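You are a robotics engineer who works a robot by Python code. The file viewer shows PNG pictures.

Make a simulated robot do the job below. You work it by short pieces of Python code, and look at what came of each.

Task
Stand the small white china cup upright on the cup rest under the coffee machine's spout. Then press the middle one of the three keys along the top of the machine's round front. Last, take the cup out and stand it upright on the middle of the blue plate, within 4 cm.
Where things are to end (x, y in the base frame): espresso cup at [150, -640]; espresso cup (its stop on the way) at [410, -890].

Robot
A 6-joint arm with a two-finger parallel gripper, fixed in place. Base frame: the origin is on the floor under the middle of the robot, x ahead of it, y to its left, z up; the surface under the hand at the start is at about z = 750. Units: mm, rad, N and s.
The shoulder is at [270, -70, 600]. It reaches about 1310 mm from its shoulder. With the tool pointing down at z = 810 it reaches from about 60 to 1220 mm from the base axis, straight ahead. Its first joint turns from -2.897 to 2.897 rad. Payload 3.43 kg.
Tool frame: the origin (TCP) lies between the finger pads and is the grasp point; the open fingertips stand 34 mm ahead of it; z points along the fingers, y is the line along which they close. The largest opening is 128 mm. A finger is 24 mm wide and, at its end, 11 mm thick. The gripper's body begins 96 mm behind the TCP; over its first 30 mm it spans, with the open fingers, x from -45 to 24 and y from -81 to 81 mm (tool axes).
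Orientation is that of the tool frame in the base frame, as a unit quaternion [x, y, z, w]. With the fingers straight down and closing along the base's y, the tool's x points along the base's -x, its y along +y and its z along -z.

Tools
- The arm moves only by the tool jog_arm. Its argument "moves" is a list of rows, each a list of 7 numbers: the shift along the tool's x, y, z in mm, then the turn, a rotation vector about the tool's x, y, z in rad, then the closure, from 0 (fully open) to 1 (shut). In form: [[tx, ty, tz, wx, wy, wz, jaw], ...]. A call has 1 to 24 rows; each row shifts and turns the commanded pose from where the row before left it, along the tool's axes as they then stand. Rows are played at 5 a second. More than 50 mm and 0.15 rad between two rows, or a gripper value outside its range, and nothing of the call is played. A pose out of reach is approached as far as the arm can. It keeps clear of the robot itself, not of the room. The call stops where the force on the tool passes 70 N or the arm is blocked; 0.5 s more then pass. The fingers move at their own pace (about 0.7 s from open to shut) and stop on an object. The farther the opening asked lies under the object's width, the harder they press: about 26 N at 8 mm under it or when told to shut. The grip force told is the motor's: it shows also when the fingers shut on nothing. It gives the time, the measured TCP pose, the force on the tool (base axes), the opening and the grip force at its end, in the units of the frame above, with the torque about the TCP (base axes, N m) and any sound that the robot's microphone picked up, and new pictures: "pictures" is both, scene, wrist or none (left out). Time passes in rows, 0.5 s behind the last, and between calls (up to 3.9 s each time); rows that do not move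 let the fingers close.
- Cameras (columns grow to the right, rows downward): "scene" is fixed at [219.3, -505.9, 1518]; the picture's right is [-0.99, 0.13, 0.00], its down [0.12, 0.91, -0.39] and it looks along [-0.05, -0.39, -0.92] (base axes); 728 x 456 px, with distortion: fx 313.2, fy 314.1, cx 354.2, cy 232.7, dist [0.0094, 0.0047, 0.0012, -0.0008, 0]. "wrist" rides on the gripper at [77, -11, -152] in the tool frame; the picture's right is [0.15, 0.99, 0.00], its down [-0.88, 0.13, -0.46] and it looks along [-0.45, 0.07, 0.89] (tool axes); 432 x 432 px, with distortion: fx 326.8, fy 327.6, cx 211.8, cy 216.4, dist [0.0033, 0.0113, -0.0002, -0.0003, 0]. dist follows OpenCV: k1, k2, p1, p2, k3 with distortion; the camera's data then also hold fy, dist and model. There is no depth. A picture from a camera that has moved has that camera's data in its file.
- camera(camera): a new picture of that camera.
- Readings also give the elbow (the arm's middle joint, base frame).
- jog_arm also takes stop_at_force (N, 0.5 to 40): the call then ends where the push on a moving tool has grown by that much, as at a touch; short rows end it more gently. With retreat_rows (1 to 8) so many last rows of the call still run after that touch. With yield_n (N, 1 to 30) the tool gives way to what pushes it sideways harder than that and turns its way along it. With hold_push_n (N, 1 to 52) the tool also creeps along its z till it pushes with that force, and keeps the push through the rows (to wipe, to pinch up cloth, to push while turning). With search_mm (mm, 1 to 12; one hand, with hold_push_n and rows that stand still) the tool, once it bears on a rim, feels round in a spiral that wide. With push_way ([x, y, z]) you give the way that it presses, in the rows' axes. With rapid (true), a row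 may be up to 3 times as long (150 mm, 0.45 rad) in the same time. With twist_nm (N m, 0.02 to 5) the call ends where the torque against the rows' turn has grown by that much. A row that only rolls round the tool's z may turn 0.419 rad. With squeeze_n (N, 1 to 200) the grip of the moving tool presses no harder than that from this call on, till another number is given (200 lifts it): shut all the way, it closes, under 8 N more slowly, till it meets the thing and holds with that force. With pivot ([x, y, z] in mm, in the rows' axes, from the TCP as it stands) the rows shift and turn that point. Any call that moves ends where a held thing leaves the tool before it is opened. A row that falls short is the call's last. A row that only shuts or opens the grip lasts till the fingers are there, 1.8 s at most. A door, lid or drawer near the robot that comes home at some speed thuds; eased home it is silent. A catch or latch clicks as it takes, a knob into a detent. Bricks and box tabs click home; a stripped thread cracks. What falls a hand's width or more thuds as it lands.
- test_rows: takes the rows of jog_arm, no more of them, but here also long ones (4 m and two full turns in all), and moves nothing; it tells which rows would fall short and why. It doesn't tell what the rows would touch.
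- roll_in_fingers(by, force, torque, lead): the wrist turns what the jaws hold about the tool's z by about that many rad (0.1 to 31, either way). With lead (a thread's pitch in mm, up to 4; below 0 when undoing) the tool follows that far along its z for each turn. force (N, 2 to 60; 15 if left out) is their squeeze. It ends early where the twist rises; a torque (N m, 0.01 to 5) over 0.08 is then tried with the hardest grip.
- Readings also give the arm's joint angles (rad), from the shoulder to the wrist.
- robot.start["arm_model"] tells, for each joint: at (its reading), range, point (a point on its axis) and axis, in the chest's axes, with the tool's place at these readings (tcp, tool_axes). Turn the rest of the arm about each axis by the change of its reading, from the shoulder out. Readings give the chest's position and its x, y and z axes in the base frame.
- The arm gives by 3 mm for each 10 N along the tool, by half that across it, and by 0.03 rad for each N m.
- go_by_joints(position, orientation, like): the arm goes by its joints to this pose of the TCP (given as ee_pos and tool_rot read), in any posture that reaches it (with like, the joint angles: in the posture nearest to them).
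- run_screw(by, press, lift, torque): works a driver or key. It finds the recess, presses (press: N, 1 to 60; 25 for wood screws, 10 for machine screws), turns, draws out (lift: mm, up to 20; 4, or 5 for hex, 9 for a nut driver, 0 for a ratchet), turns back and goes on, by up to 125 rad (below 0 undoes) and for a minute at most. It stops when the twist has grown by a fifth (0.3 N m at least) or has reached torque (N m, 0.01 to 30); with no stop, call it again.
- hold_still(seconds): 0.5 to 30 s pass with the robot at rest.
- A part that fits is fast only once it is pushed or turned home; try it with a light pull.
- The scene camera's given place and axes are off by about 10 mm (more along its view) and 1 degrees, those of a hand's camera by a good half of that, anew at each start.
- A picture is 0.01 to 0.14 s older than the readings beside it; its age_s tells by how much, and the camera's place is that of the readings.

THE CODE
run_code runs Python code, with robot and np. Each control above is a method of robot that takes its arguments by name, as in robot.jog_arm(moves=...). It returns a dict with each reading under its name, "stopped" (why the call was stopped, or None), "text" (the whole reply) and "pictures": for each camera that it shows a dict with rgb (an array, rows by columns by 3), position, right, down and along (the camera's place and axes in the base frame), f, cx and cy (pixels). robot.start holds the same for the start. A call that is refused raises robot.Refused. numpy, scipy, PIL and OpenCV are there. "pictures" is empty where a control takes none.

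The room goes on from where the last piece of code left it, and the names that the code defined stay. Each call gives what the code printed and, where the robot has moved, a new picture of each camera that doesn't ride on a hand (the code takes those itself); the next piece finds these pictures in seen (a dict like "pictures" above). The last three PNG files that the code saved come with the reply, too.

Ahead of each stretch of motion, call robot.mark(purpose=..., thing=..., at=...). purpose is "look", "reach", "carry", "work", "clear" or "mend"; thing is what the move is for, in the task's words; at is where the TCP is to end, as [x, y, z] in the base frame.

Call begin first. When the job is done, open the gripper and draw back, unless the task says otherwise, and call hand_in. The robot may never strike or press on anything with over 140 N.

Request:
begin()

```text
The code runs in /workdir/runs/start0.
time_s: 0.0
ee_pos: [279.5, -506.4, 1148.9]
tool_rot: [0.0, 1.0, 0.0, 0.0]
force: [0.0, -1.0, -0.1]
moment: [-0.02, 0.01, -0.02]
width: 128.2
grip_force: 0.1
joint angles: [1.553, -0.079, 0.0, 1.257, -0.002, 1.96, -1.553]
elbow: [269.2, -69.4, 1175.3]
chest position: [271.0, -0.7, 598.1]
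chest axes: [[1.0, -0.0004, -0.0011], [0.0004, 1.0, 0.0015], [0.0011, -0.0015, 1.0]]
at 0 s; pictures: scene
```

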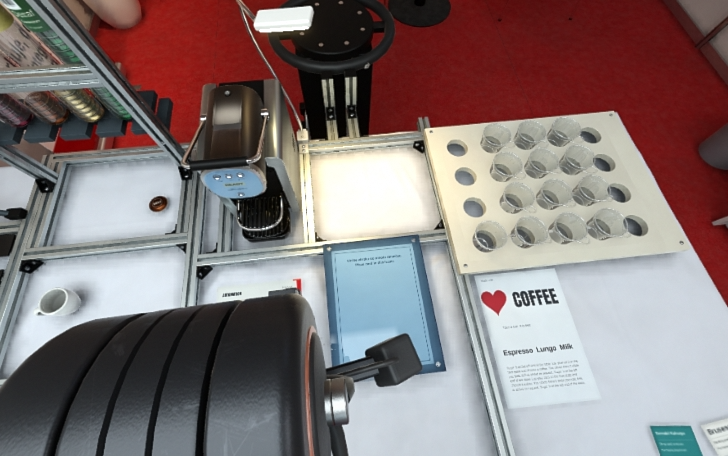

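```python
from PIL import Image
import cv2, json
for k,v in robot.start.items():
    if k!='pictures': print(k, v)
for k,p in robot.start['pictures'].items():
    print(k,{a:b for a,b in p.items() if a!='rgb'})
s=robot.camera(camera='scene'); w=robot.camera(camera='wrist')
S0=s['pictures']['scene']; W0=w['pictures']['wrist']
print({a:b for a,b in W0.items() if a!='rgb'})
Image.fromarray(S0['rgb']).resize((1456,912),Image.LANCZOS).save('s.png')
Image.fromarray(W0['rgb']).resize((864,864),Image.LANCZOS).save('w.png')
```

```text
stopped None
text time_s: 0.0
ee_pos: [279.5, -506.4, 1148.9]
tool_rot: [0.0, 1.0, 0.0, 0.0]
force: [0.0, -1.0, -0.1]
moment: [-0.02, 0.01, -0.02]
width: 128.2
grip_force: 0.1
joint angles: [1.553, -0.079, 0.0, 1.257, -0.002, 1.96, -1.553]
elbow: [269.2, -69.4, 1175.3]
chest position: [271.0, -0.7, 598.1]
chest axes: [[1.0, -0.0004, -0.0011], [0.0004, 1.0, 0.0015], [0.0011, -0.0015, 1.0]]
time_s 0.0
ee_pos [279.5, -506.4, 1148.9]
tool_rot [0.0, 1.0, 0.0, 0.0]
force [0.0, -1.0, -0.1]
moment [-0.02, 0.01, -0.02]
width 128.2
grip_force 0.1
joint angles [1.553, -0.079, 0.0, 1.257, -0.002, 1.96, -1.553]
elbow [269.2, -69.4, 1175.3]
chest position [271.0, -0.7, 598.1]
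chest axes [[1.0, -0.0004, -0.0011], [0.0004, 1.0, 0.0015], [0.0011, -0.0015, 1.0]]
arm_model {'at': [1.55299, -0.07784, 0.0, 1.25699, -0.0014, 1.96, -1.55387], 'range': [[-2.86234, 2.86234], [-1.46608, 2.05949], [0.0, 0.0], [0.03491, 2.56563], [-2.86234, 2.86234], [-2.00713, 2.00713], [-3.00197, 3.00197]], 'point': [[-0.5, -69.3, -163.4], [-0.7, -69.1, 1.6], [-1.1, -55.5, 172.8], [-1.3, -68.5, 575.8], [0.9, -195.4, 677.0], [6.2, -501.6, 804.0], [6.2, -501.9, 734.0]], 'axis': [[0.0011, -0.0015, -1.0], [0.9998, 0.0178, 0.0011], [0.0, 0.0, 0.0], [0.9998, 0.0178, 0.0011], [0.016, -0.9236, 0.3831], [0.9999, 0.0172, -0.0002], [-0.0001, -0.0039, -1.0]], 'slides': [False, False, False, False, False, False, False], 'tcp': [6.1, -502.6, 553.0], 'tool_axes': [[-1.0, -0.0004, 0.0001], [-0.0004, 1.0, -0.0039], [-0.0001, -0.0039, -1.0]]}
scene {'position': array([ 219.3, -505.9, 1518. ]), 'right': array([-0.9918,  0.128 ,  0.    ]), 'down': array([ 0.1177,  0.912 , -0.393 ]), 'along': array([-0.0503, -0.3897, -0.9195]), 'f': 313.2, 'cx': 354.2, 'cy': 232.7, 'fy': 314.1, 'dist': array([ 0.0094,  0.0047,  0.0012, -0.0008,  0.    ]), 'model': 'radial', 'age_s': 0.092}
wrist {'position': array([ 201.4, -518.1, 1299.3]), 'right': array([-1.465e-01,  9.892e-01, -8.000e-04]), 'down': array([0.8812, 0.1309, 0.4544]), 'along': array([ 0.4496,  0.0659, -0.8908]), 'f': 326.8, 'cx': 211.8, 'cy': 216.4, 'fy': 327.6, 'dist': array([ 0.0033,  0.0113, -0.0002, -0.0003,  0.    ]), 'model': 'radial', 'age_s': 0.017}
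{'position': array([ 201.4, -518.1, 1299.3]), 'right': array([-1.465e-01,  9.892e-01, -8.000e-04]), 'down': array([0.8812, 0.1309, 0.4544]), 'along': array([ 0.4496,  0.0659, -0.8908]), 'f': 326.8, 'cx': 211.8, 'cy': 216.4, 'fy': 327.6, 'dist': array([ 0.0033,  0.0113, -0.0002, -0.0003,  0.    ]), 'model': 'radial', 'age_s': 0.017}
at 0 s; pictures: s.png, w.png
```

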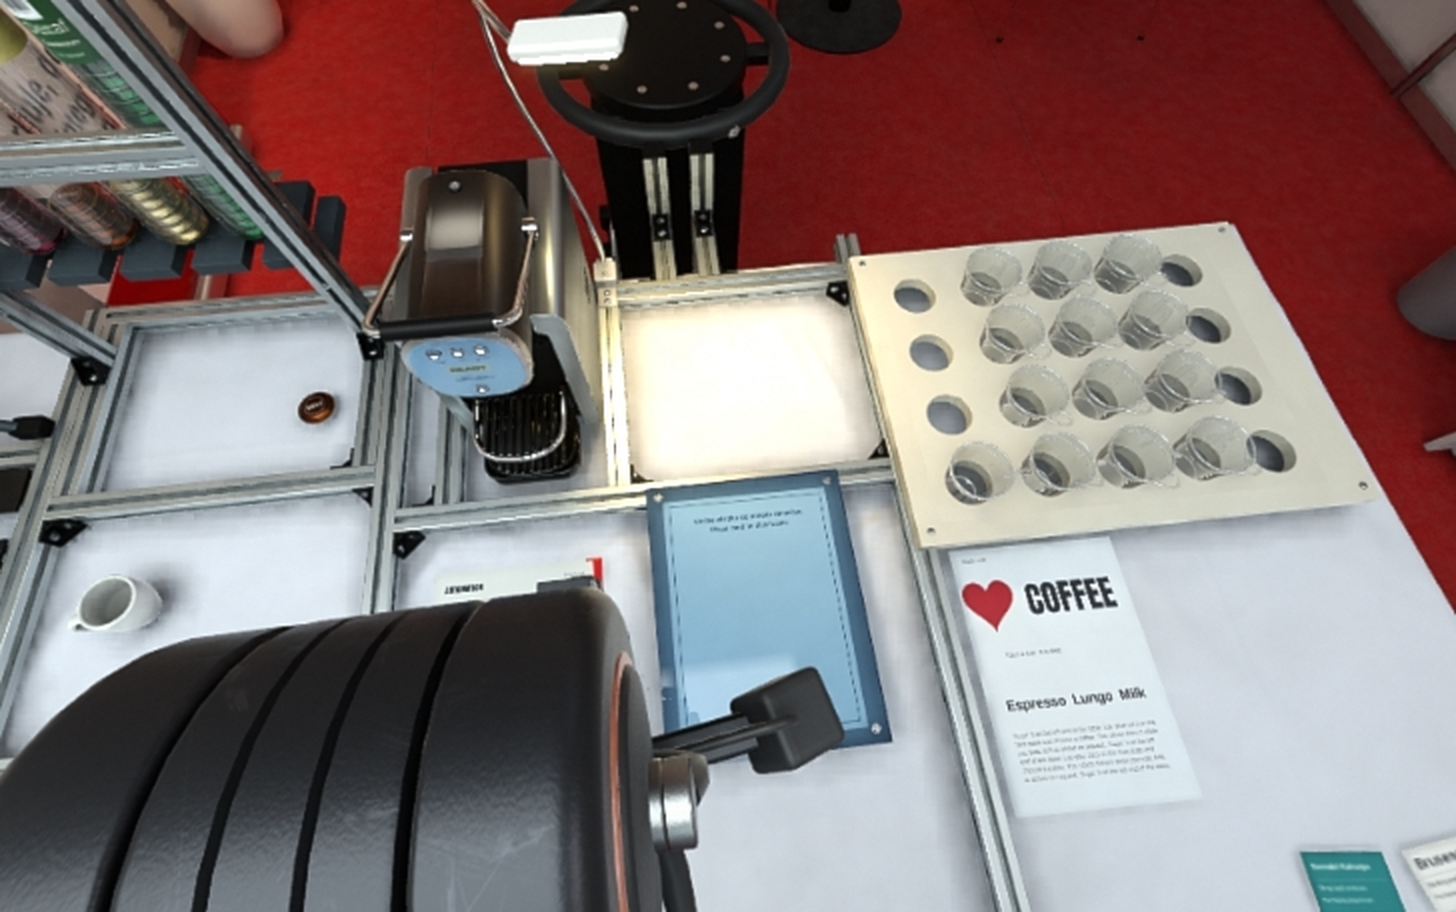

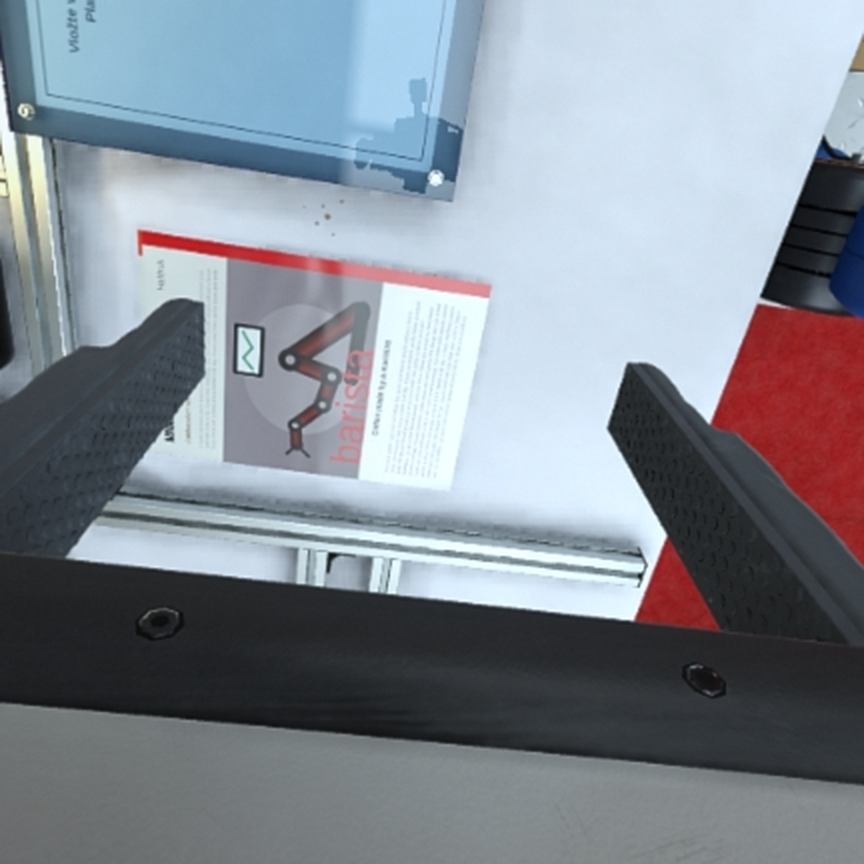

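```python
from scipy.spatial.transform import Rotation as Rot, Slerp
np.set_printoptions(precision=3,suppress=True,linewidth=150)
def KD(c): return np.array([[c['f'],0,c['cx']],[0,c['fy'],c['cy']],[0,0,1.]]), np.array(c['dist'],float)
def CR(c): return np.array([c['right'],c['down'],c['along']],float).T
def ray(c,u,v):
    K,D=KD(c); n=cv2.undistortPoints(np.array([[[u,v]]],float),K,D)[0,0]
    d=CR(c)@np.array([n[0],n[1],1]); return d/np.linalg.norm(d)
def onz(c,u,v,z):
    d=ray(c,u,v); p=np.array(c['position'],float); return p+d*(z-p[2])/d[2]
def proj(c,P):
    P=np.atleast_2d(np.array(P,float)); K,D=KD(c)
    q=(P-np.array(c['position']))@CR(c)
    return cv2.projectPoints(q,np.zeros(3),np.zeros(3),K,D)[0][:,0]
def tri(obs):
    A=np.zeros((3,3));b=np.zeros(3)
    for c,u,v in obs:
        d=ray(c,u,v);M=np.eye(3)-np.outer(d,d);A+=M;b+=M@np.array(c['position'])
    P=np.linalg.solve(A,b)
    return P,[np.round(proj(c,P)[0]-[u,v],1) for c,u,v in obs]
def crop(c,u0,v0,u1,v1,k,name,gamma=1.0,grid=10,pts=None):
    im=c['rgb'] if isinstance(c,dict) else c
    a=im[v0:v1,u0:u1].astype(np.float32)
    a=255*(a/255)**gamma
    a=np.clip(cv2.resize(a,None,fx=k,fy=k,interpolation=cv2.INTER_CUBIC),0,255).astype(np.uint8).copy()
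    if grid:
        for u in range((u0//grid+1)*grid,u1,grid):
            x=int((u-u0+.5)*k); cv2.line(a,(x,0),(x,8),(255,255,0),1); cv2.putText(a,str(u),(x-12,20),0,0.38,(255,0,255),1)
        for v in range((v0//grid+1)*grid,v1,grid):
            y=int((v-v0+.5)*k); cv2.line(a,(0,y),(8,y),(255,255,0),1); cv2.putText(a,str(v),(10,y+4),0,0.38,(255,0,255),1)
    if pts is not None:
        for u,v in pts: cv2.circle(a,(int((u-u0+.5)*k),int((v-v0+.5)*k)),1,(0,255,0),-1)
    Image.fromarray(a).save(name)
def avg(cam,n=6):
    L=[robot.camera(camera=cam)['pictures'][cam] for i in range(n)]
    c=dict(L[-1]); c['rgb']=np.mean([l['rgb'] for l in L],0); return c
S0=avg('scene',8)
crop(S0,170,70,320,250,6,'a.png',0.7)
crop(S0,25,270,105,335,12,'b.png')
crop(S0,190,150,310,250,10,'c.png',0.55)
for z in (750,780,810): print(z,onz(S0,53,301,z),onz(S0,65,303,z),onz(S0,383,305,z),onz(S0,262,218,z))
print(proj(S0,[[410,-890,z] for z in (750,780,800,820,850,900)]), proj(S0,[150,-640,780]))
```

```text
750 [ 918.754 -748.199  750.   ] [ 889.818 -739.391  750.   ] [ 132.296 -633.884  750.   ] [ 420.208 -906.527  750.   ]
780 [ 891.432 -738.734  780.   ] [ 863.626 -730.27   780.   ] [ 135.695 -628.885  780.   ] [ 412.36  -890.877  780.   ]
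810 [ 864.109 -729.269  810.   ] [ 837.434 -721.149  810.   ] [ 139.094 -623.885  810.   ] [ 404.513 -875.228  810.   ]
[[265.883 223.058]
 [262.902 218.205]
 [260.8   214.784]
 [258.599 211.202]
 [255.094 205.5  ]
 [248.64  195.008]] [[376.201 301.039]]
at 0 s; pictures: a.png, b.png, c.png
```

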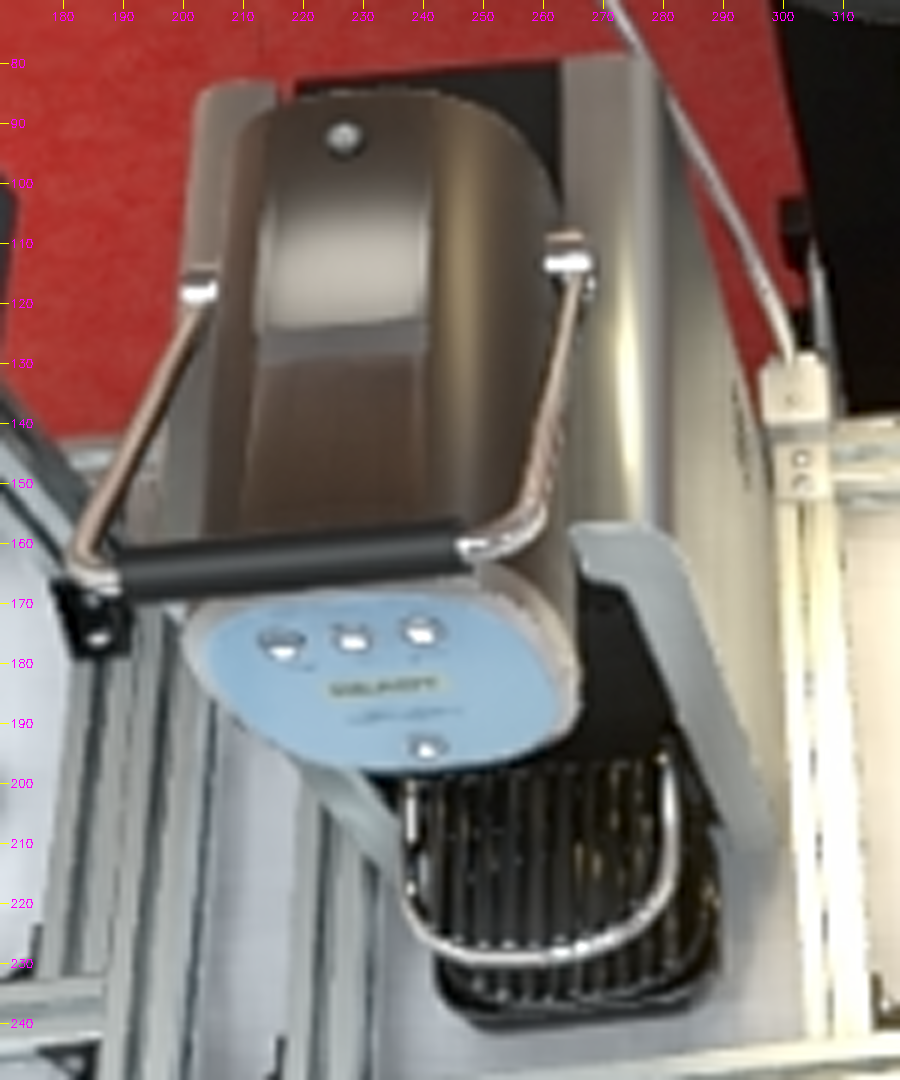

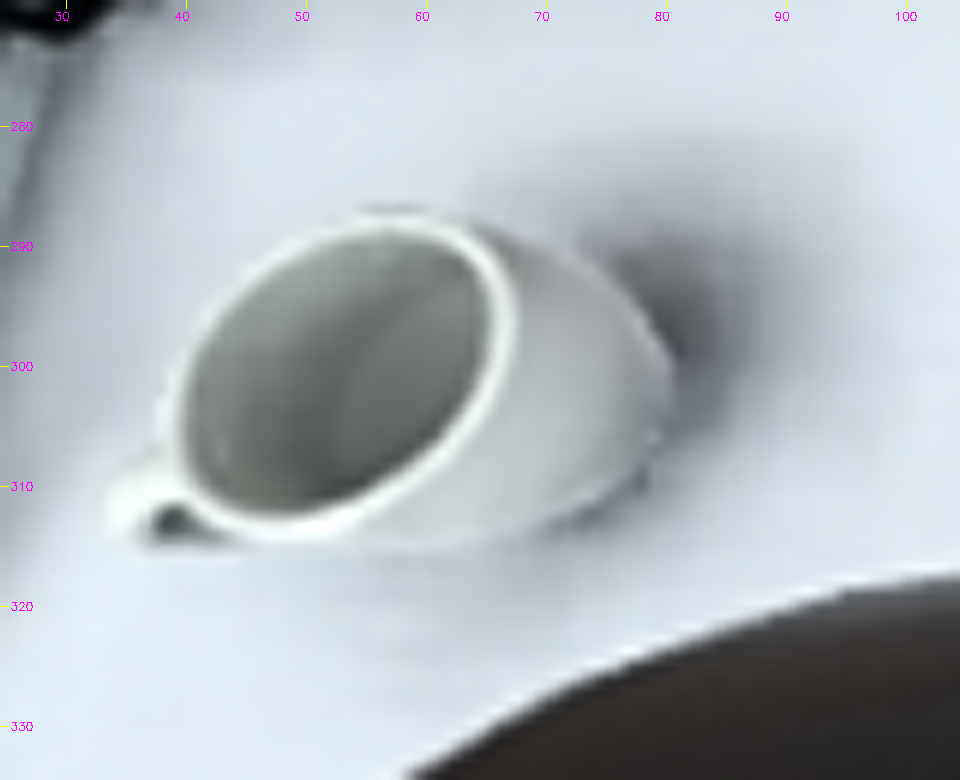

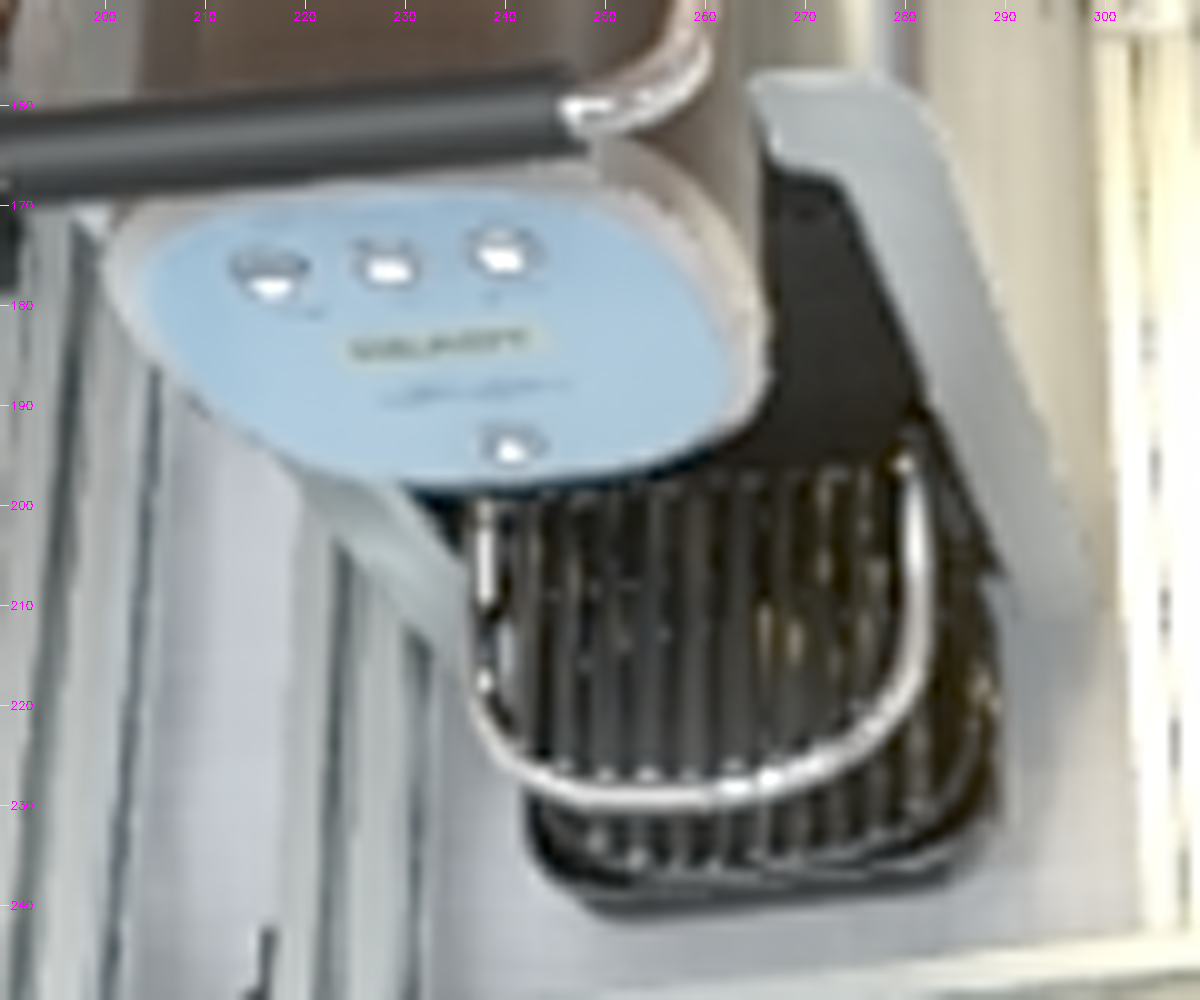

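```python
def ortho(c,x0,x1,y0,y1,z,k,name,step=50,gamma=1.0):
    xs=np.arange(x1,x0,-1/k); ys=np.arange(y0,y1,1/k)
    X,Y=np.meshgrid(xs,ys); P=np.stack([X,Y,np.full_like(X,z)],-1).reshape(-1,3)
    q=(P-np.array(c['position']))@CR(c); n=q[:,:2]/q[:,2:]; K,D=KD(c)
    r2=(n**2).sum(1); x,y=n.T; f=1+D[0]*r2+D[1]*r2**2
    u=c['f']*(x*f+2*D[2]*x*y+D[3]*(r2+2*x*x))+c['cx']; v=c['fy']*(y*f+D[2]*(r2+2*y*y)+2*D[3]*x*y)+c['cy']
    u[q[:,2]<=0]=-10
    a=cv2.remap(c['rgb'].astype(np.float32),u.reshape(X.shape).astype(np.float32),v.reshape(X.shape).astype(np.float32),cv2.INTER_CUBIC)
    a=np.clip(255*(np.clip(a,0,255)/255)**gamma,0,255).astype(np.uint8).copy()
    for x in range((x0//step+1)*step,x1,step):
        i=int((x1-x)*k); cv2.line(a,(i,0),(i,10),(255,255,0),1); cv2.putText(a,str(x),(i-14,22),0,0.38,(255,0,255),1)
        for y in range((y0//step+1)*step,y1,step): cv2.circle(a,(i,int((y-y0)*k)),1,(0,200,0),-1)
    for y in range((y0//step+1)*step,y1,step):
        j=int((y-y0)*k); cv2.line(a,(0,j),(10,j),(255,255,0),1); cv2.putText(a,str(y),(12,j+4),0,0.38,(255,0,255),1)
    Image.fromarray(a).save(name)
ortho(S0,-100,1200,-1200,-350,770,1.0,'a.png')
W0=avg('wrist',6)
ortho(W0,-100,1200,-1200,-350,770,1.0,'b.png')
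rim=[(56,288),(63,290),(66.7,296),(65,303),(59,309.5),(48,313.5),(41,310),(39.3,304),(42,296),(49,290)]
for z in (795,805,815):
    P=np.array([onz(S0,u,v,z) for u,v in rim]); A=np.c_[2*P[:,:2],np.ones(len(P))]; s=np.linalg.lstsq(A,(P[:,:2]**2).sum(1),rcond=None)[0]
    print(z,s[:2],np.sqrt(s[2]+s[0]**2+s[1]**2),onz(S0,35,312,z-12)-[s[0],s[1],0])
print([onz(S0,u,v,775) for u,v in [(329,249),(413,240.5),(437.5,364)]])
print([onz(W0,u,v,775) for u,v in [(13,55.5),(217.5,88.7)]])
print(tri([(S0,329,249),(W0,13,55.5)]))
```

```text
795 [ 878.254 -735.452] 28.647224444768764 [ 43.388  17.948 783.   ]
805 [ 869.14  -732.277] 28.25099727402992 [ 42.947  17.652 793.   ]
815 [ 860.026 -729.102] 27.85477010325283 [ 42.505  17.356 803.   ]
[array([ 247.419, -784.712,  775.   ]), array([  32.525, -780.205,  775.   ]), array([  37.907, -489.414,  775.   ])]
[array([ 252.451, -798.906,  775.   ]), array([ 252.409, -502.285,  775.   ])]
(array([ 243.986, -751.737,  862.987]), [array([ 0., -0.]), array([0.1, 0.1])])
at 0 s; pictures: a.png, b.png
```

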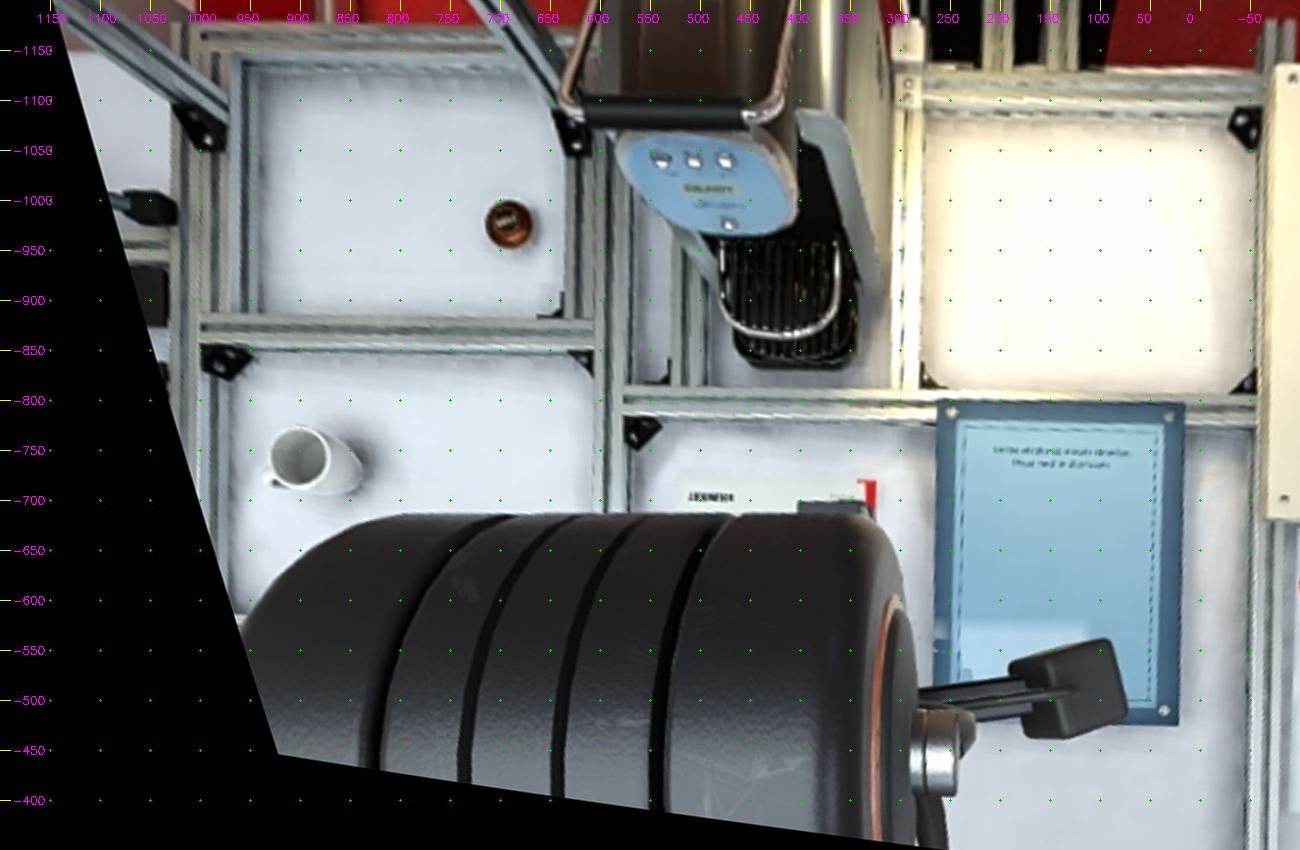

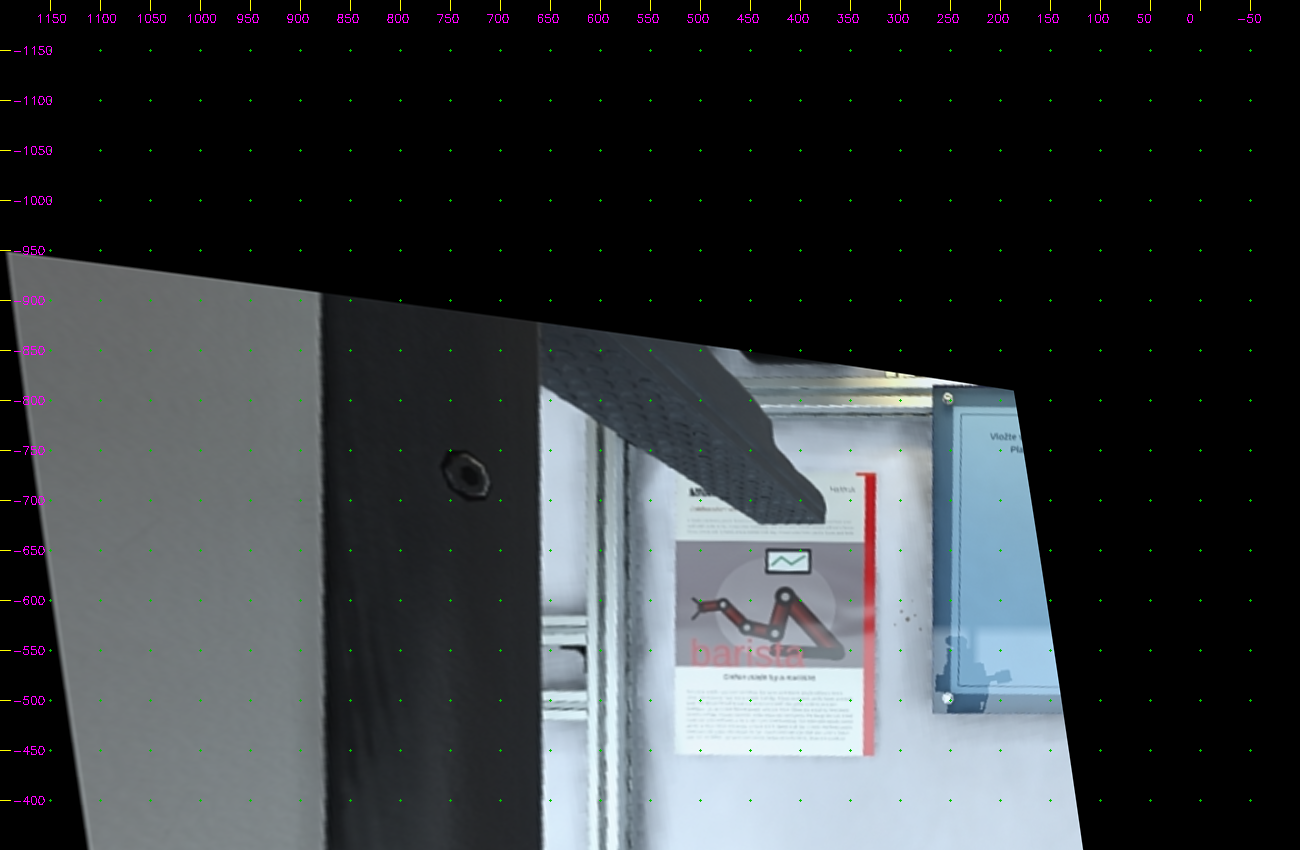

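```python
from scipy.optimize import least_squares
from scipy.interpolate import PchipInterpolator, CubicSpline
AM=robot.start['arm_model']; CP=np.array(robot.start['chest position']); CA=np.array(robot.start['chest axes']).T
def fk(q,allp=False):
    R=np.eye(3);t=np.zeros(3);pts=[]
    for i in range(7):
        a=np.array(AM['axis'][i]);p=np.array(AM['point'][i]);pts.append(CP+CA@(R@p+t))
        if np.linalg.norm(a)<.5: continue
        Ri=Rot.from_rotvec(a/np.linalg.norm(a)*(q[i]-AM['at'][i])).as_matrix()
        t=t+R@(p-Ri@p);R=R@Ri
    P=CP+CA@(R@np.array(AM['tcp'])+t); Rt=CA@R@np.array(AM['tool_axes']).T
    return (P,Rt,pts) if allp else (P,Rt)
def ik(P,R,q0):
    idx=[0,1,3,4,5,6]
    def f(x):
        q=np.zeros(7);q[idx]=x;p,r=fk(q)
        return np.r_[(p-P)/300,Rot.from_matrix(r@R.T).as_rotvec()]
    s=least_squares(f,np.array(q0)[idx],method='lm');q=np.zeros(7);q[idx]=s.x;return q,np.linalg.norm(s.fun)
def ori(az,pit):
    a,p=np.radians([az,pit]);h=-np.array([np.cos(a),np.sin(a),0]);up=np.array([0,0,1.])
    z=h*np.cos(p)-up*np.sin(p);x=h*np.sin(p)+up*np.cos(p);return np.array([x,np.cross(z,x),z]).T
# state: x,y,z,az,pitch (commanded)
cur=np.array([279.5,-506.4,1148.9,180,90.]); last=robot.start
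def path(wps,v=40,w=0.12,start=None,ease=True):
    W=np.array([cur if start is None else start]+list(wps),float)
    def cost(a,b): return max(np.linalg.norm(a[:3]-b[:3])/v,Rot.from_matrix(ori(*a[3:]).T@ori(*b[3:])).magnitude()/w)
    s=np.r_[0,np.cumsum([cost(a,b) for a,b in zip(W[:-1],W[1:])])]
    f=PchipInterpolator(s,W); ss=np.linspace(0,s[-1],300); D=f(ss)
    c=np.r_[0,np.cumsum([cost(a,b) for a,b in zip(D[:-1],D[1:])])]
    n=max(1,int(np.ceil(c[-1]+(1.0 if ease else 0))))
    wt=np.ones(n)
    if ease and n>2: wt[0]=wt[-1]=0.5
    tt=np.cumsum(wt)/wt.sum()*c[-1]
    return f(np.interp(tt,c,ss))
def rows_of(L,jaw,start=None):
    a=cur if start is None else start; rows=[]
    J=np.broadcast_to(jaw,len(L))
    for b,j in zip(L,J):
        Ra=ori(*a[3:]);rows.append([*map(float,Ra.T@(b[:3]-a[:3])),*map(float,Rot.from_matrix(Ra.T@ori(*b[3:])).as_rotvec()),float(j)]);a=b
    return rows
def chk(L,q=None,show=1):
    q=np.array(last['joint angles']) if q is None else q
    for i,b in enumerate(L):
        q2,e=ik(b[:3],ori(*b[3:]),q); pts=fk(q2,True)[2]
        if i%show==0 or i==len(L)-1: print(np.round(b),np.round(q2,2),'dq %.2f'%np.abs(q2-q).max(),'e %.3f'%e,'elb',np.round(pts[3]),'wr',np.round(pts[5]))
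        q=q2
    return q
def go(L,jaw,**kw):
    global cur,last
    r=robot.jog_arm(moves=rows_of(L,jaw),**kw); last=r; cur=np.array(L[-1],float)
    print(r['text']); print('stopped',r['stopped'],'cmd',cur,'err',np.array(r['ee_pos'])-cur[:3],np.degrees((Rot.from_quat(r['tool_rot'])*Rot.from_matrix(ori(*cur[3:])).inv()).as_rotvec()))
    return r
print(ori(180,90))
L=path([[540,-560,1090,135,42],[800,-620,1020,70,27],[925,-680,850,45,25],[870,-735,790,45,25]]); q=chk(L,show=2)
print()
L2=path([[850,-735,860,50,25],[480,-740,880,80,25],[410,-800,875,85,25],[410,-890,870,85,25]],start=L[-1]); q=chk(L2,q,2)
print()
L3=path([[410,-790,880,85,25],[410,-790,1030,80,15],[410,-830,1040,80,15]],start=L2[-1]); q3=chk(L3,q,2)
print()
L4=path([[410,-790,880,85,25],[150,-640,860,60,25],[150,-640,820,60,25]],start=L2[-1]); q4=chk(L4,q,2)
```

```text
[[ 1. -0.  0.]
 [-0. -1. -0.]
 [ 0.  0. -1.]]
[ 292. -509. 1146.  178.   87.] [ 1.55 -0.07  0.    1.26  0.06  1.95 -4.64] dq 3.09 e 0.000 elb [ 270.  -73. 1174.] wr [ 279. -508. 1397.]
[ 341. -518. 1136.  171.   76.] [ 1.55 -0.09  0.    1.32  0.26  1.86 -4.46] dq 0.10 e 0.000 elb [ 270.  -64. 1174.] wr [ 279. -509. 1379.]
[ 391. -529. 1125.  163.   65.] [ 1.53 -0.13  0.    1.42  0.42  1.69 -4.29] dq 0.10 e 0.000 elb [ 269.  -42. 1173.] wr [ 288. -497. 1352.]
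[ 443. -539. 1113.  154.   55.] [ 1.46 -0.18  0.    1.54  0.51  1.44 -4.13] dq 0.13 e 0.000 elb [ 264.  -11. 1171.] wr [ 313. -475. 1318.]
[ 499. -551. 1100.  143.   46.] [ 1.34 -0.23  0.    1.66  0.51  1.14 -3.91] dq 0.16 e 0.000 elb [ 250.   16. 1167.] wr [ 361. -447. 1281.]
[ 559. -564. 1086.  131.   40.] [ 1.13 -0.25  0.    1.74  0.29  0.82 -3.52] dq 0.23 e 0.000 elb [ 229.   18. 1166.] wr [ 434. -420. 1248.]
[ 613. -575. 1074.  118.   36.] [ 0.92 -0.21  0.    1.77 -0.21  0.67 -2.88] dq 0.35 e 0.000 elb [ 224.   -8. 1169.] wr [ 518. -396. 1222.]
[ 663. -585. 1064.  105.   33.] [ 0.74 -0.13  0.    1.73 -0.72  0.76 -2.24] dq 0.29 e 0.000 elb [ 249.  -50. 1173.] wr [ 609. -382. 1200.]
[ 713. -596. 1052.   92.   30.] [ 0.62  0.    0.    1.65 -0.98  0.98 -1.86] dq 0.17 e 0.000 elb [ 307.  -96. 1172.] wr [ 707. -379. 1178.]
[ 765. -609. 1036.   78.   28.] [ 0.54  0.17  0.    1.5  -1.09  1.23 -1.64] dq 0.13 e 0.000 elb [ 390. -141. 1157.] wr [ 810. -392. 1153.]
[ 824. -627. 1003.   65.   27.] [ 0.5   0.37  0.    1.29 -1.11  1.47 -1.51] dq 0.12 e 0.000 elb [ 490. -190. 1117.] wr [ 919. -424. 1115.]
[ 877. -644.  948.   54.   26.] [ 0.49  0.57  0.    1.1  -1.11  1.65 -1.43] dq 0.10 e 0.000 elb [ 577. -232. 1058.] wr [1009. -461. 1056.]
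[ 917. -665.  883.   47.   25.] [ 0.49  0.75  0.    0.92 -1.1   1.77 -1.37] dq 0.08 e 0.000 elb [ 642. -269.  990.] wr [1073. -500.  989.]
[ 910. -703.  820.   45.   25.] [ 0.53  0.8   0.    0.95 -1.09  1.72 -1.3 ] dq 0.06 e 0.000 elb [ 651. -294.  967.] wr [1071. -542.  926.]
[ 870. -735.  790.   45.   25.] [ 0.59  0.77  0.    1.07 -1.1   1.63 -1.25] dq 0.04 e 0.000 elb [ 629. -308.  980.] wr [1031. -574.  896.]

[ 867. -735.  810.   46.   25.] [ 0.59  0.75  0.    1.07 -1.1   1.63 -1.27] dq 0.03 e 0.000 elb [ 622. -303.  989.] wr [1025. -571.  916.]
[ 826. -735.  865.   53.   25.] [ 0.61  0.6   0.    1.22 -1.14  1.49 -1.33] dq 0.15 e 0.000 elb [ 565. -275. 1048.] wr [ 961. -552.  971.]
[ 747. -735.  873.   61.   25.] [ 0.67  0.42  0.    1.49 -1.2   1.29 -1.31] dq 0.12 e 0.000 elb [ 487. -242. 1103.] wr [ 858. -537.  979.]
[ 668. -736.  877.   67.   25.] [ 0.75  0.28  0.    1.7  -1.27  1.1  -1.31] dq 0.10 e 0.000 elb [ 419. -209. 1137.] wr [ 757. -527.  983.]
[ 589. -737.  879.   72.   25.] [ 0.86  0.16  0.    1.86 -1.35  0.91 -1.32] dq 0.10 e 0.000 elb [ 359. -173. 1157.] wr [ 658. -520.  985.]
[ 510. -739.  880.   78.   25.] [ 1.    0.06  0.    1.99 -1.44  0.7  -1.34] dq 0.11 e 0.000 elb [ 312. -134. 1169.] wr [ 557. -517.  986.]
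[ 436. -761.  878.   83.   25.] [ 1.18  0.01  0.    2.04 -1.56  0.46 -1.35] dq 0.12 e 0.000 elb [ 290. -117. 1172.] wr [ 463. -535.  984.]
[ 410. -831.  873.   85.   25.] [ 1.28  0.1   0.    1.95 -1.61  0.34 -1.36] dq 0.07 e 0.000 elb [ 300. -170. 1164.] wr [ 430. -604.  979.]
[ 410. -890.  870.   85.   25.] [ 1.31  0.2   0.    1.83 -1.57  0.32 -1.42] dq 0.04 e 0.000 elb [ 311. -222. 1152.] wr [ 430. -663.  976.]

[ 410. -872.  870.   85.   25.] [ 1.3   0.17  0.    1.87 -1.59  0.32 -1.4 ] dq 0.04 e 0.000 elb [ 308. -206. 1156.] wr [ 430. -645.  976.]
[ 410. -799.  876.   85.   25.] [ 1.26  0.05  0.    2.   -1.61  0.36 -1.35] dq 0.06 e 0.000 elb [ 293. -141. 1169.] wr [ 430. -572.  982.]
[ 410. -790.  944.   83.   21.] [ 1.24  0.    0.    1.95 -1.54  0.43 -1.43] dq 0.04 e 0.000 elb [ 286. -114. 1172.] wr [ 439. -557. 1032.]
[ 410. -790. 1017.   80.   16.] [ 1.21 -0.02  0.    1.87 -1.5   0.51 -1.49] dq 0.04 e 0.000 elb [ 282. -101. 1173.] wr [ 451. -552. 1084.]
[ 410. -830. 1040.   80.   15.] [ 1.24  0.04  0.    1.76 -1.44  0.5  -1.58] dq 0.04 e 0.000 elb [ 292. -133. 1170.] wr [ 452. -591. 1105.]

[ 410. -871.  872.   85.   25.] [ 1.3   0.17  0.    1.87 -1.58  0.32 -1.41] dq 0.04 e 0.000 elb [ 308. -205. 1156.] wr [ 430. -645.  978.]
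[ 410. -796.  880.   85.   25.] [ 1.26  0.05  0.    2.   -1.59  0.36 -1.37] dq 0.07 e 0.000 elb [ 292. -137. 1169.] wr [ 430. -570.  986.]
[ 369. -737.  879.   81.   25.] [ 1.28 -0.06  0.    2.12 -1.59  0.41 -1.35] dq 0.05 e 0.000 elb [ 273.  -80. 1174.] wr [ 405. -512.  985.]
[ 304. -700.  877.   75.   25.] [ 1.35 -0.13  0.    2.19 -1.58  0.44 -1.34] dq 0.04 e 0.000 elb [ 264.  -40. 1173.] wr [ 364. -480.  983.]
[ 235. -670.  874.   68.   25.] [ 1.44 -0.18  0.    2.24 -1.58  0.46 -1.33] dq 0.05 e 0.000 elb [ 263.  -11. 1171.] wr [ 319. -459.  980.]
[ 164. -645.  866.   61.   25.] [ 1.56 -0.21  0.    2.28 -1.6   0.46 -1.3 ] dq 0.06 e 0.000 elb [ 270.    3. 1169.] wr [ 273. -445.  972.]
[ 150. -640.  820.   60.   25.] [ 1.59 -0.17  0.    2.35 -1.83  0.47 -1.06] dq 0.10 e 0.000 elb [ 271.  -19. 1172.] wr [ 264. -443.  926.]
at 0 s; pictures: none, as the robot has not moved
```

```python
cur=np.array([279.5,-506.4,1148.9,0,90.]); print(ori(0,90), Rot.from_quat(robot.start['tool_rot']).as_matrix())
assert np.allclose(ori(0,90),Rot.from_quat(robot.start['tool_rot']).as_matrix(),atol=1e-3)
L=path([[600,-570,1085,10,90]],v=45); chk(L,show=3)
print(robot.test_rows(moves=rows_of(L,0))['text'])
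robot.mark(purpose='reach',thing='small white china cup',at=[870,-740,790])
r=go(L,0,pictures='wrist')
W1=avg('wrist',4); S1=avg('scene',4)
crop(W1,0,0,432,432,2,'w.png',grid=50)
```

```text
[[-1.  0. -0.]
 [ 0.  1. -0.]
 [ 0. -0. -1.]] [[-1.  0.  0.]
 [ 0.  1.  0.]
 [ 0.  0. -1.]]
[ 300. -510. 1145.    1.   90.] [ 1.5  -0.07  0.    1.26 -0.    1.95 -1.52] dq 0.05 e 0.000 elb [ 271.  -75. 1174.] wr [ 300. -510. 1396.]
[ 420. -534. 1121.    4.   90.] [ 1.26 -0.01  0.    1.25 -0.    1.9  -1.34] dq 0.08 e 0.000 elb [ 283. -109. 1172.] wr [ 420. -534. 1372.]
[ 540. -558. 1097.    8.   90.] [ 1.07  0.1   0.    1.17 -0.    1.86 -1.21] dq 0.06 e 0.000 elb [ 321. -161. 1164.] wr [ 540. -558. 1348.]
[ 600. -570. 1085.   10.   90.] [ 0.99  0.18  0.    1.11 -0.    1.86 -1.16] dq 0.02 e 0.000 elb [ 350. -190. 1155.] wr [ 600. -570. 1336.]
every row is in reach
time_s: 2.8
ee_pos: [597.5, -568.2, 1084.6]
tool_rot: [-0.085, 0.996, 0.0, -0.001]
force: [0.2, 0.2, 0.6]
moment: [0.01, -0.02, 0.02]
width: 128.2
grip_force: 0.1
joint angles: [0.988, 0.166, 0.0, 1.117, -0.002, 1.857, -1.161]
elbow: [348.3, -187.3, 1156.7]
joints allow a turn about the tool's z of: [4.014, -1.745]
chest position: [271.2, -0.9, 598.0]
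chest axes: [[1.0, 0.0001, -0.0014], [-0.0001, 1.0, 0.002], [0.0014, -0.002, 1.0]]
stopped None cmd [ 600. -570. 1085.   10.   90.] err [-2.5  1.8 -0.4] [-0.01   0.114 -0.244]
at 3 s; pictures: scene, w.png
```

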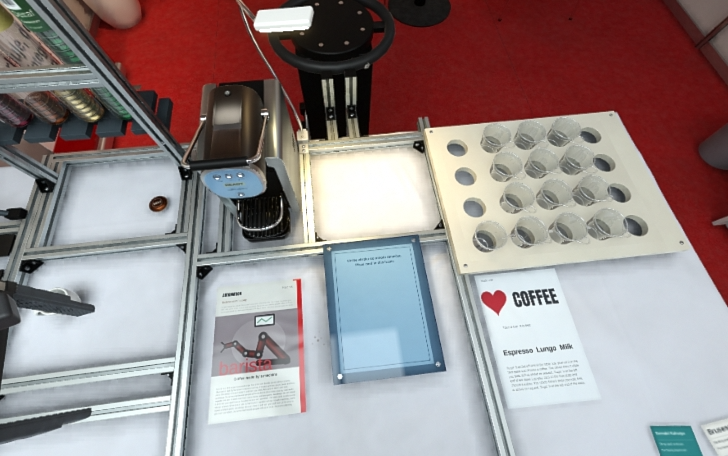

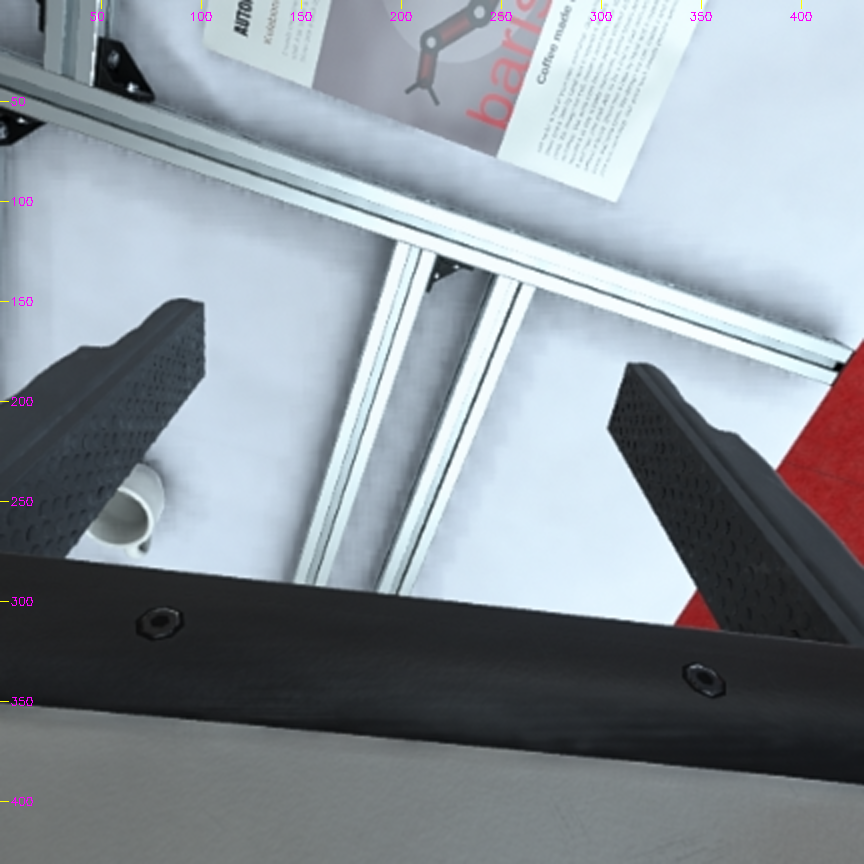

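```python
L=path([[880,-640,975,28,90]],v=45); chk(L,show=3)
print(robot.test_rows(moves=rows_of(L,0))['text'])
r=go(L,0,pictures='wrist')
W2=avg('wrist',6); S2=avg('scene',6)
crop(W2,0,0,432,432,2,'w.png',grid=50)
ortho(W2,500,1300,-1000,-300,770,1.0,'b.png')
print(W2['position'], r['pictures']['wrist']['position'])
```

```text
[ 620. -575. 1077.   11.   90.] [ 0.96  0.2   0.    1.09 -0.    1.85 -1.16] dq 0.03 e 0.000 elb [ 360. -199. 1152.] wr [ 620. -575. 1328.]
[ 740. -605. 1030.   19.   90.] [ 0.85  0.37  0.    0.94 -0.    1.82 -1.18] dq 0.06 e 0.000 elb [ 436. -259. 1116.] wr [ 740. -605. 1281.]
[ 860. -635.  983.   27.   90.] [ 0.76  0.61  0.    0.64 -0.    1.88 -1.23] dq 0.13 e 0.000 elb [ 535. -323. 1042.] wr [ 860. -635. 1234.]
[ 880. -640.  975.   28.   90.] [ 0.75  0.67  0.    0.56 -0.    1.91 -1.24] dq 0.08 e 0.000 elb [ 555. -336. 1021.] wr [ 880. -640. 1226.]
every row is in reach
time_s: 5.5
ee_pos: [806.2, -608.3, 1006.0]
tool_rot: [-0.202, 0.979, 0.002, -0.003]
force: [0.3, -0.3, 0.1]
moment: [-0.02, -0.01, 0.02]
width: 128.2
grip_force: 0.1
joint angles: [0.785, 0.466, 0.0, 0.843, -0.003, 1.838, -1.194]
elbow: [481.0, -281.2, 1092.4]
joints allow a turn about the tool's z of: [4.189, -1.745]
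the upper arm leant on something, up to 39 N
chest position: [271.8, -1.4, 599.4]
chest axes: [[1.0, -0.0002, -0.0017], [0.0002, 1.0, 0.0024], [0.0017, -0.0024, 1.0]]
stops so far: 1
stopped in row 8: the arm was blocked; the commanded pose is now the measured one
stopped stopped in row 8: the arm was blocked; the commanded pose is now the measured one cmd [ 880. -640.  975.   28.   90.] err [-73.8  31.7  31. ] [ 0.139  0.389 -4.683]
[ 738.9 -649.4 1157.6] [ 738.9 -649.4 1157.6]
at 5 s; pictures: scene, w.png, b.png
```

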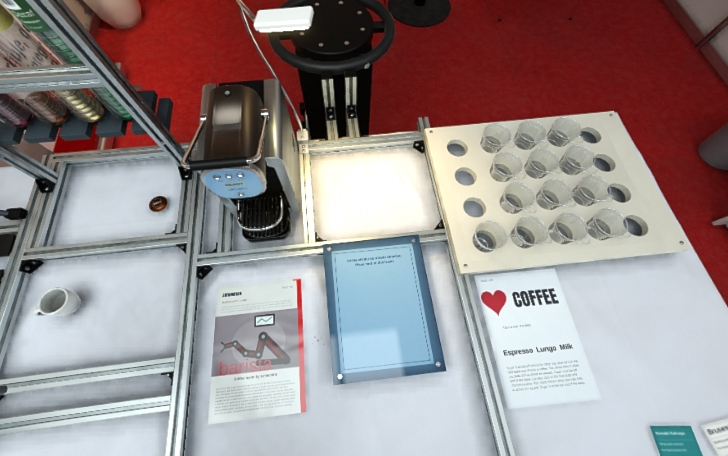

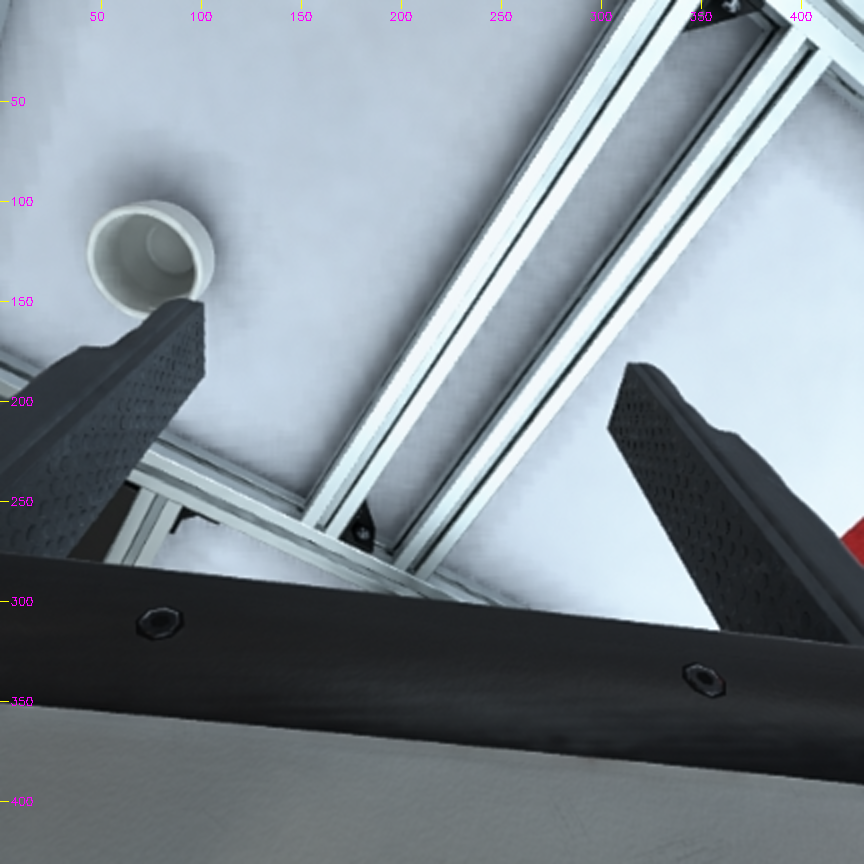

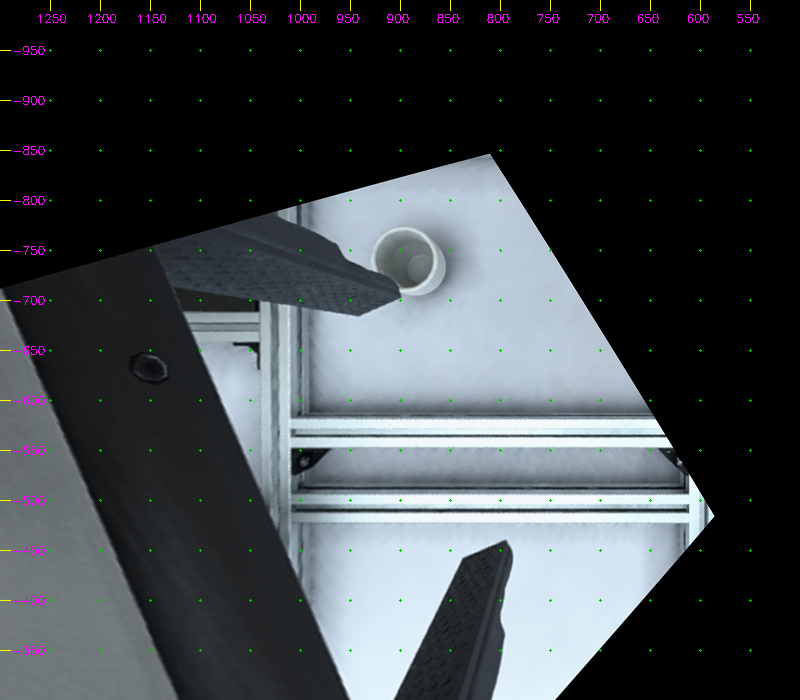

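```python
def meas(r):
    R=Rot.from_quat(r['tool_rot']).as_matrix(); y=R[:,1]; az=np.degrees(np.arctan2(-y[0],y[1]))
    h=-np.array([np.cos(np.radians(az)),np.sin(np.radians(az)),0]); pit=np.degrees(np.arctan2(-R[2,2],R[:,2]@h))
    return np.r_[r['ee_pos'],az,pit]
cur=meas(last); print(cur)
print('edge W0',[onz(W0,u,v,750) for u,v in [(431,8),(380,150),(318,310)]])
print('edge W1',[onz(W1,u,v,750) for u,v in [(431,169),(390,234),(337,312)]])
print('rail end',onz(W0,322,283,780))
crop(W0,330,0,432,200,5,'a.png',0.6,grid=20)
for z in (0,200,400,500,600): print(z,onz(W0,415,130,z),onz(W0,385,152,z),onz(W0,410,82,z))
print({k:v for k,v in last.items() if k not in('pictures','text')})
print(robot.camera(camera='wrist')['text'])
```

```text
[ 806.2   -608.3   1006.      23.316   89.71 ]
edge W0 [array([ 107.032, -219.329,  750.   ]), array([ 310.965, -212.073,  750.   ]), array([ 673.02 , -211.764,  750.   ])]
edge W1 [array([ 576.116, -216.569,  750.   ]), array([ 697.572, -212.709,  750.   ]), array([ 884.476, -214.556,  750.   ])]
rail end [ 578.039 -241.164  780.   ]
0 [365.064 310.51    0.   ] [465.491 228.814   0.   ] [203.122 217.632   0.   ]
200 [339.871 182.963 200.   ] [424.84  113.842 200.   ] [202.857 104.382 200.   ]
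400 [314.678  55.416 400.   ] [384.188  -1.13  400.   ] [202.592  -8.869 400.   ]
500 [302.082  -8.358 500.   ] [363.863 -58.616 500.   ] [202.46  -65.494 500.   ]
600 [289.486 -72.132 600.   ] [ 343.537 -116.102  600.   ] [ 202.327 -122.12   600.   ]
{'stopped': 'stopped in row 8: the arm was blocked; the commanded pose is now the measured one', 'time_s': 5.5, 'ee_pos': [806.2, -608.3, 1006.0], 'tool_rot': [-0.202, 0.979, 0.002, -0.003], 'force': [0.3, -0.3, 0.1], 'moment': [-0.02, -0.01, 0.02], 'width': 128.2, 'grip_force': 0.1, 'joint angles': [0.785, 0.466, 0.0, 0.843, -0.003, 1.838, -1.194], 'elbow': [481.0, -281.2, 1092.4], "joints allow a turn about the tool's z of": [4.189, -1.745], 'the upper arm leant on something, up to 39 N': '', 'chest position': [271.8, -1.4, 599.4], 'chest axes': [[1.0, -0.0002, -0.0017], [0.0002, 1.0, 0.0024], [0.0017, -0.0024, 1.0]], 'stops so far': 1, 'stopped in row 8': 'the arm was blocked; the commanded pose is now the measured one'}
taken
at 5 s; pictures: a.png
```

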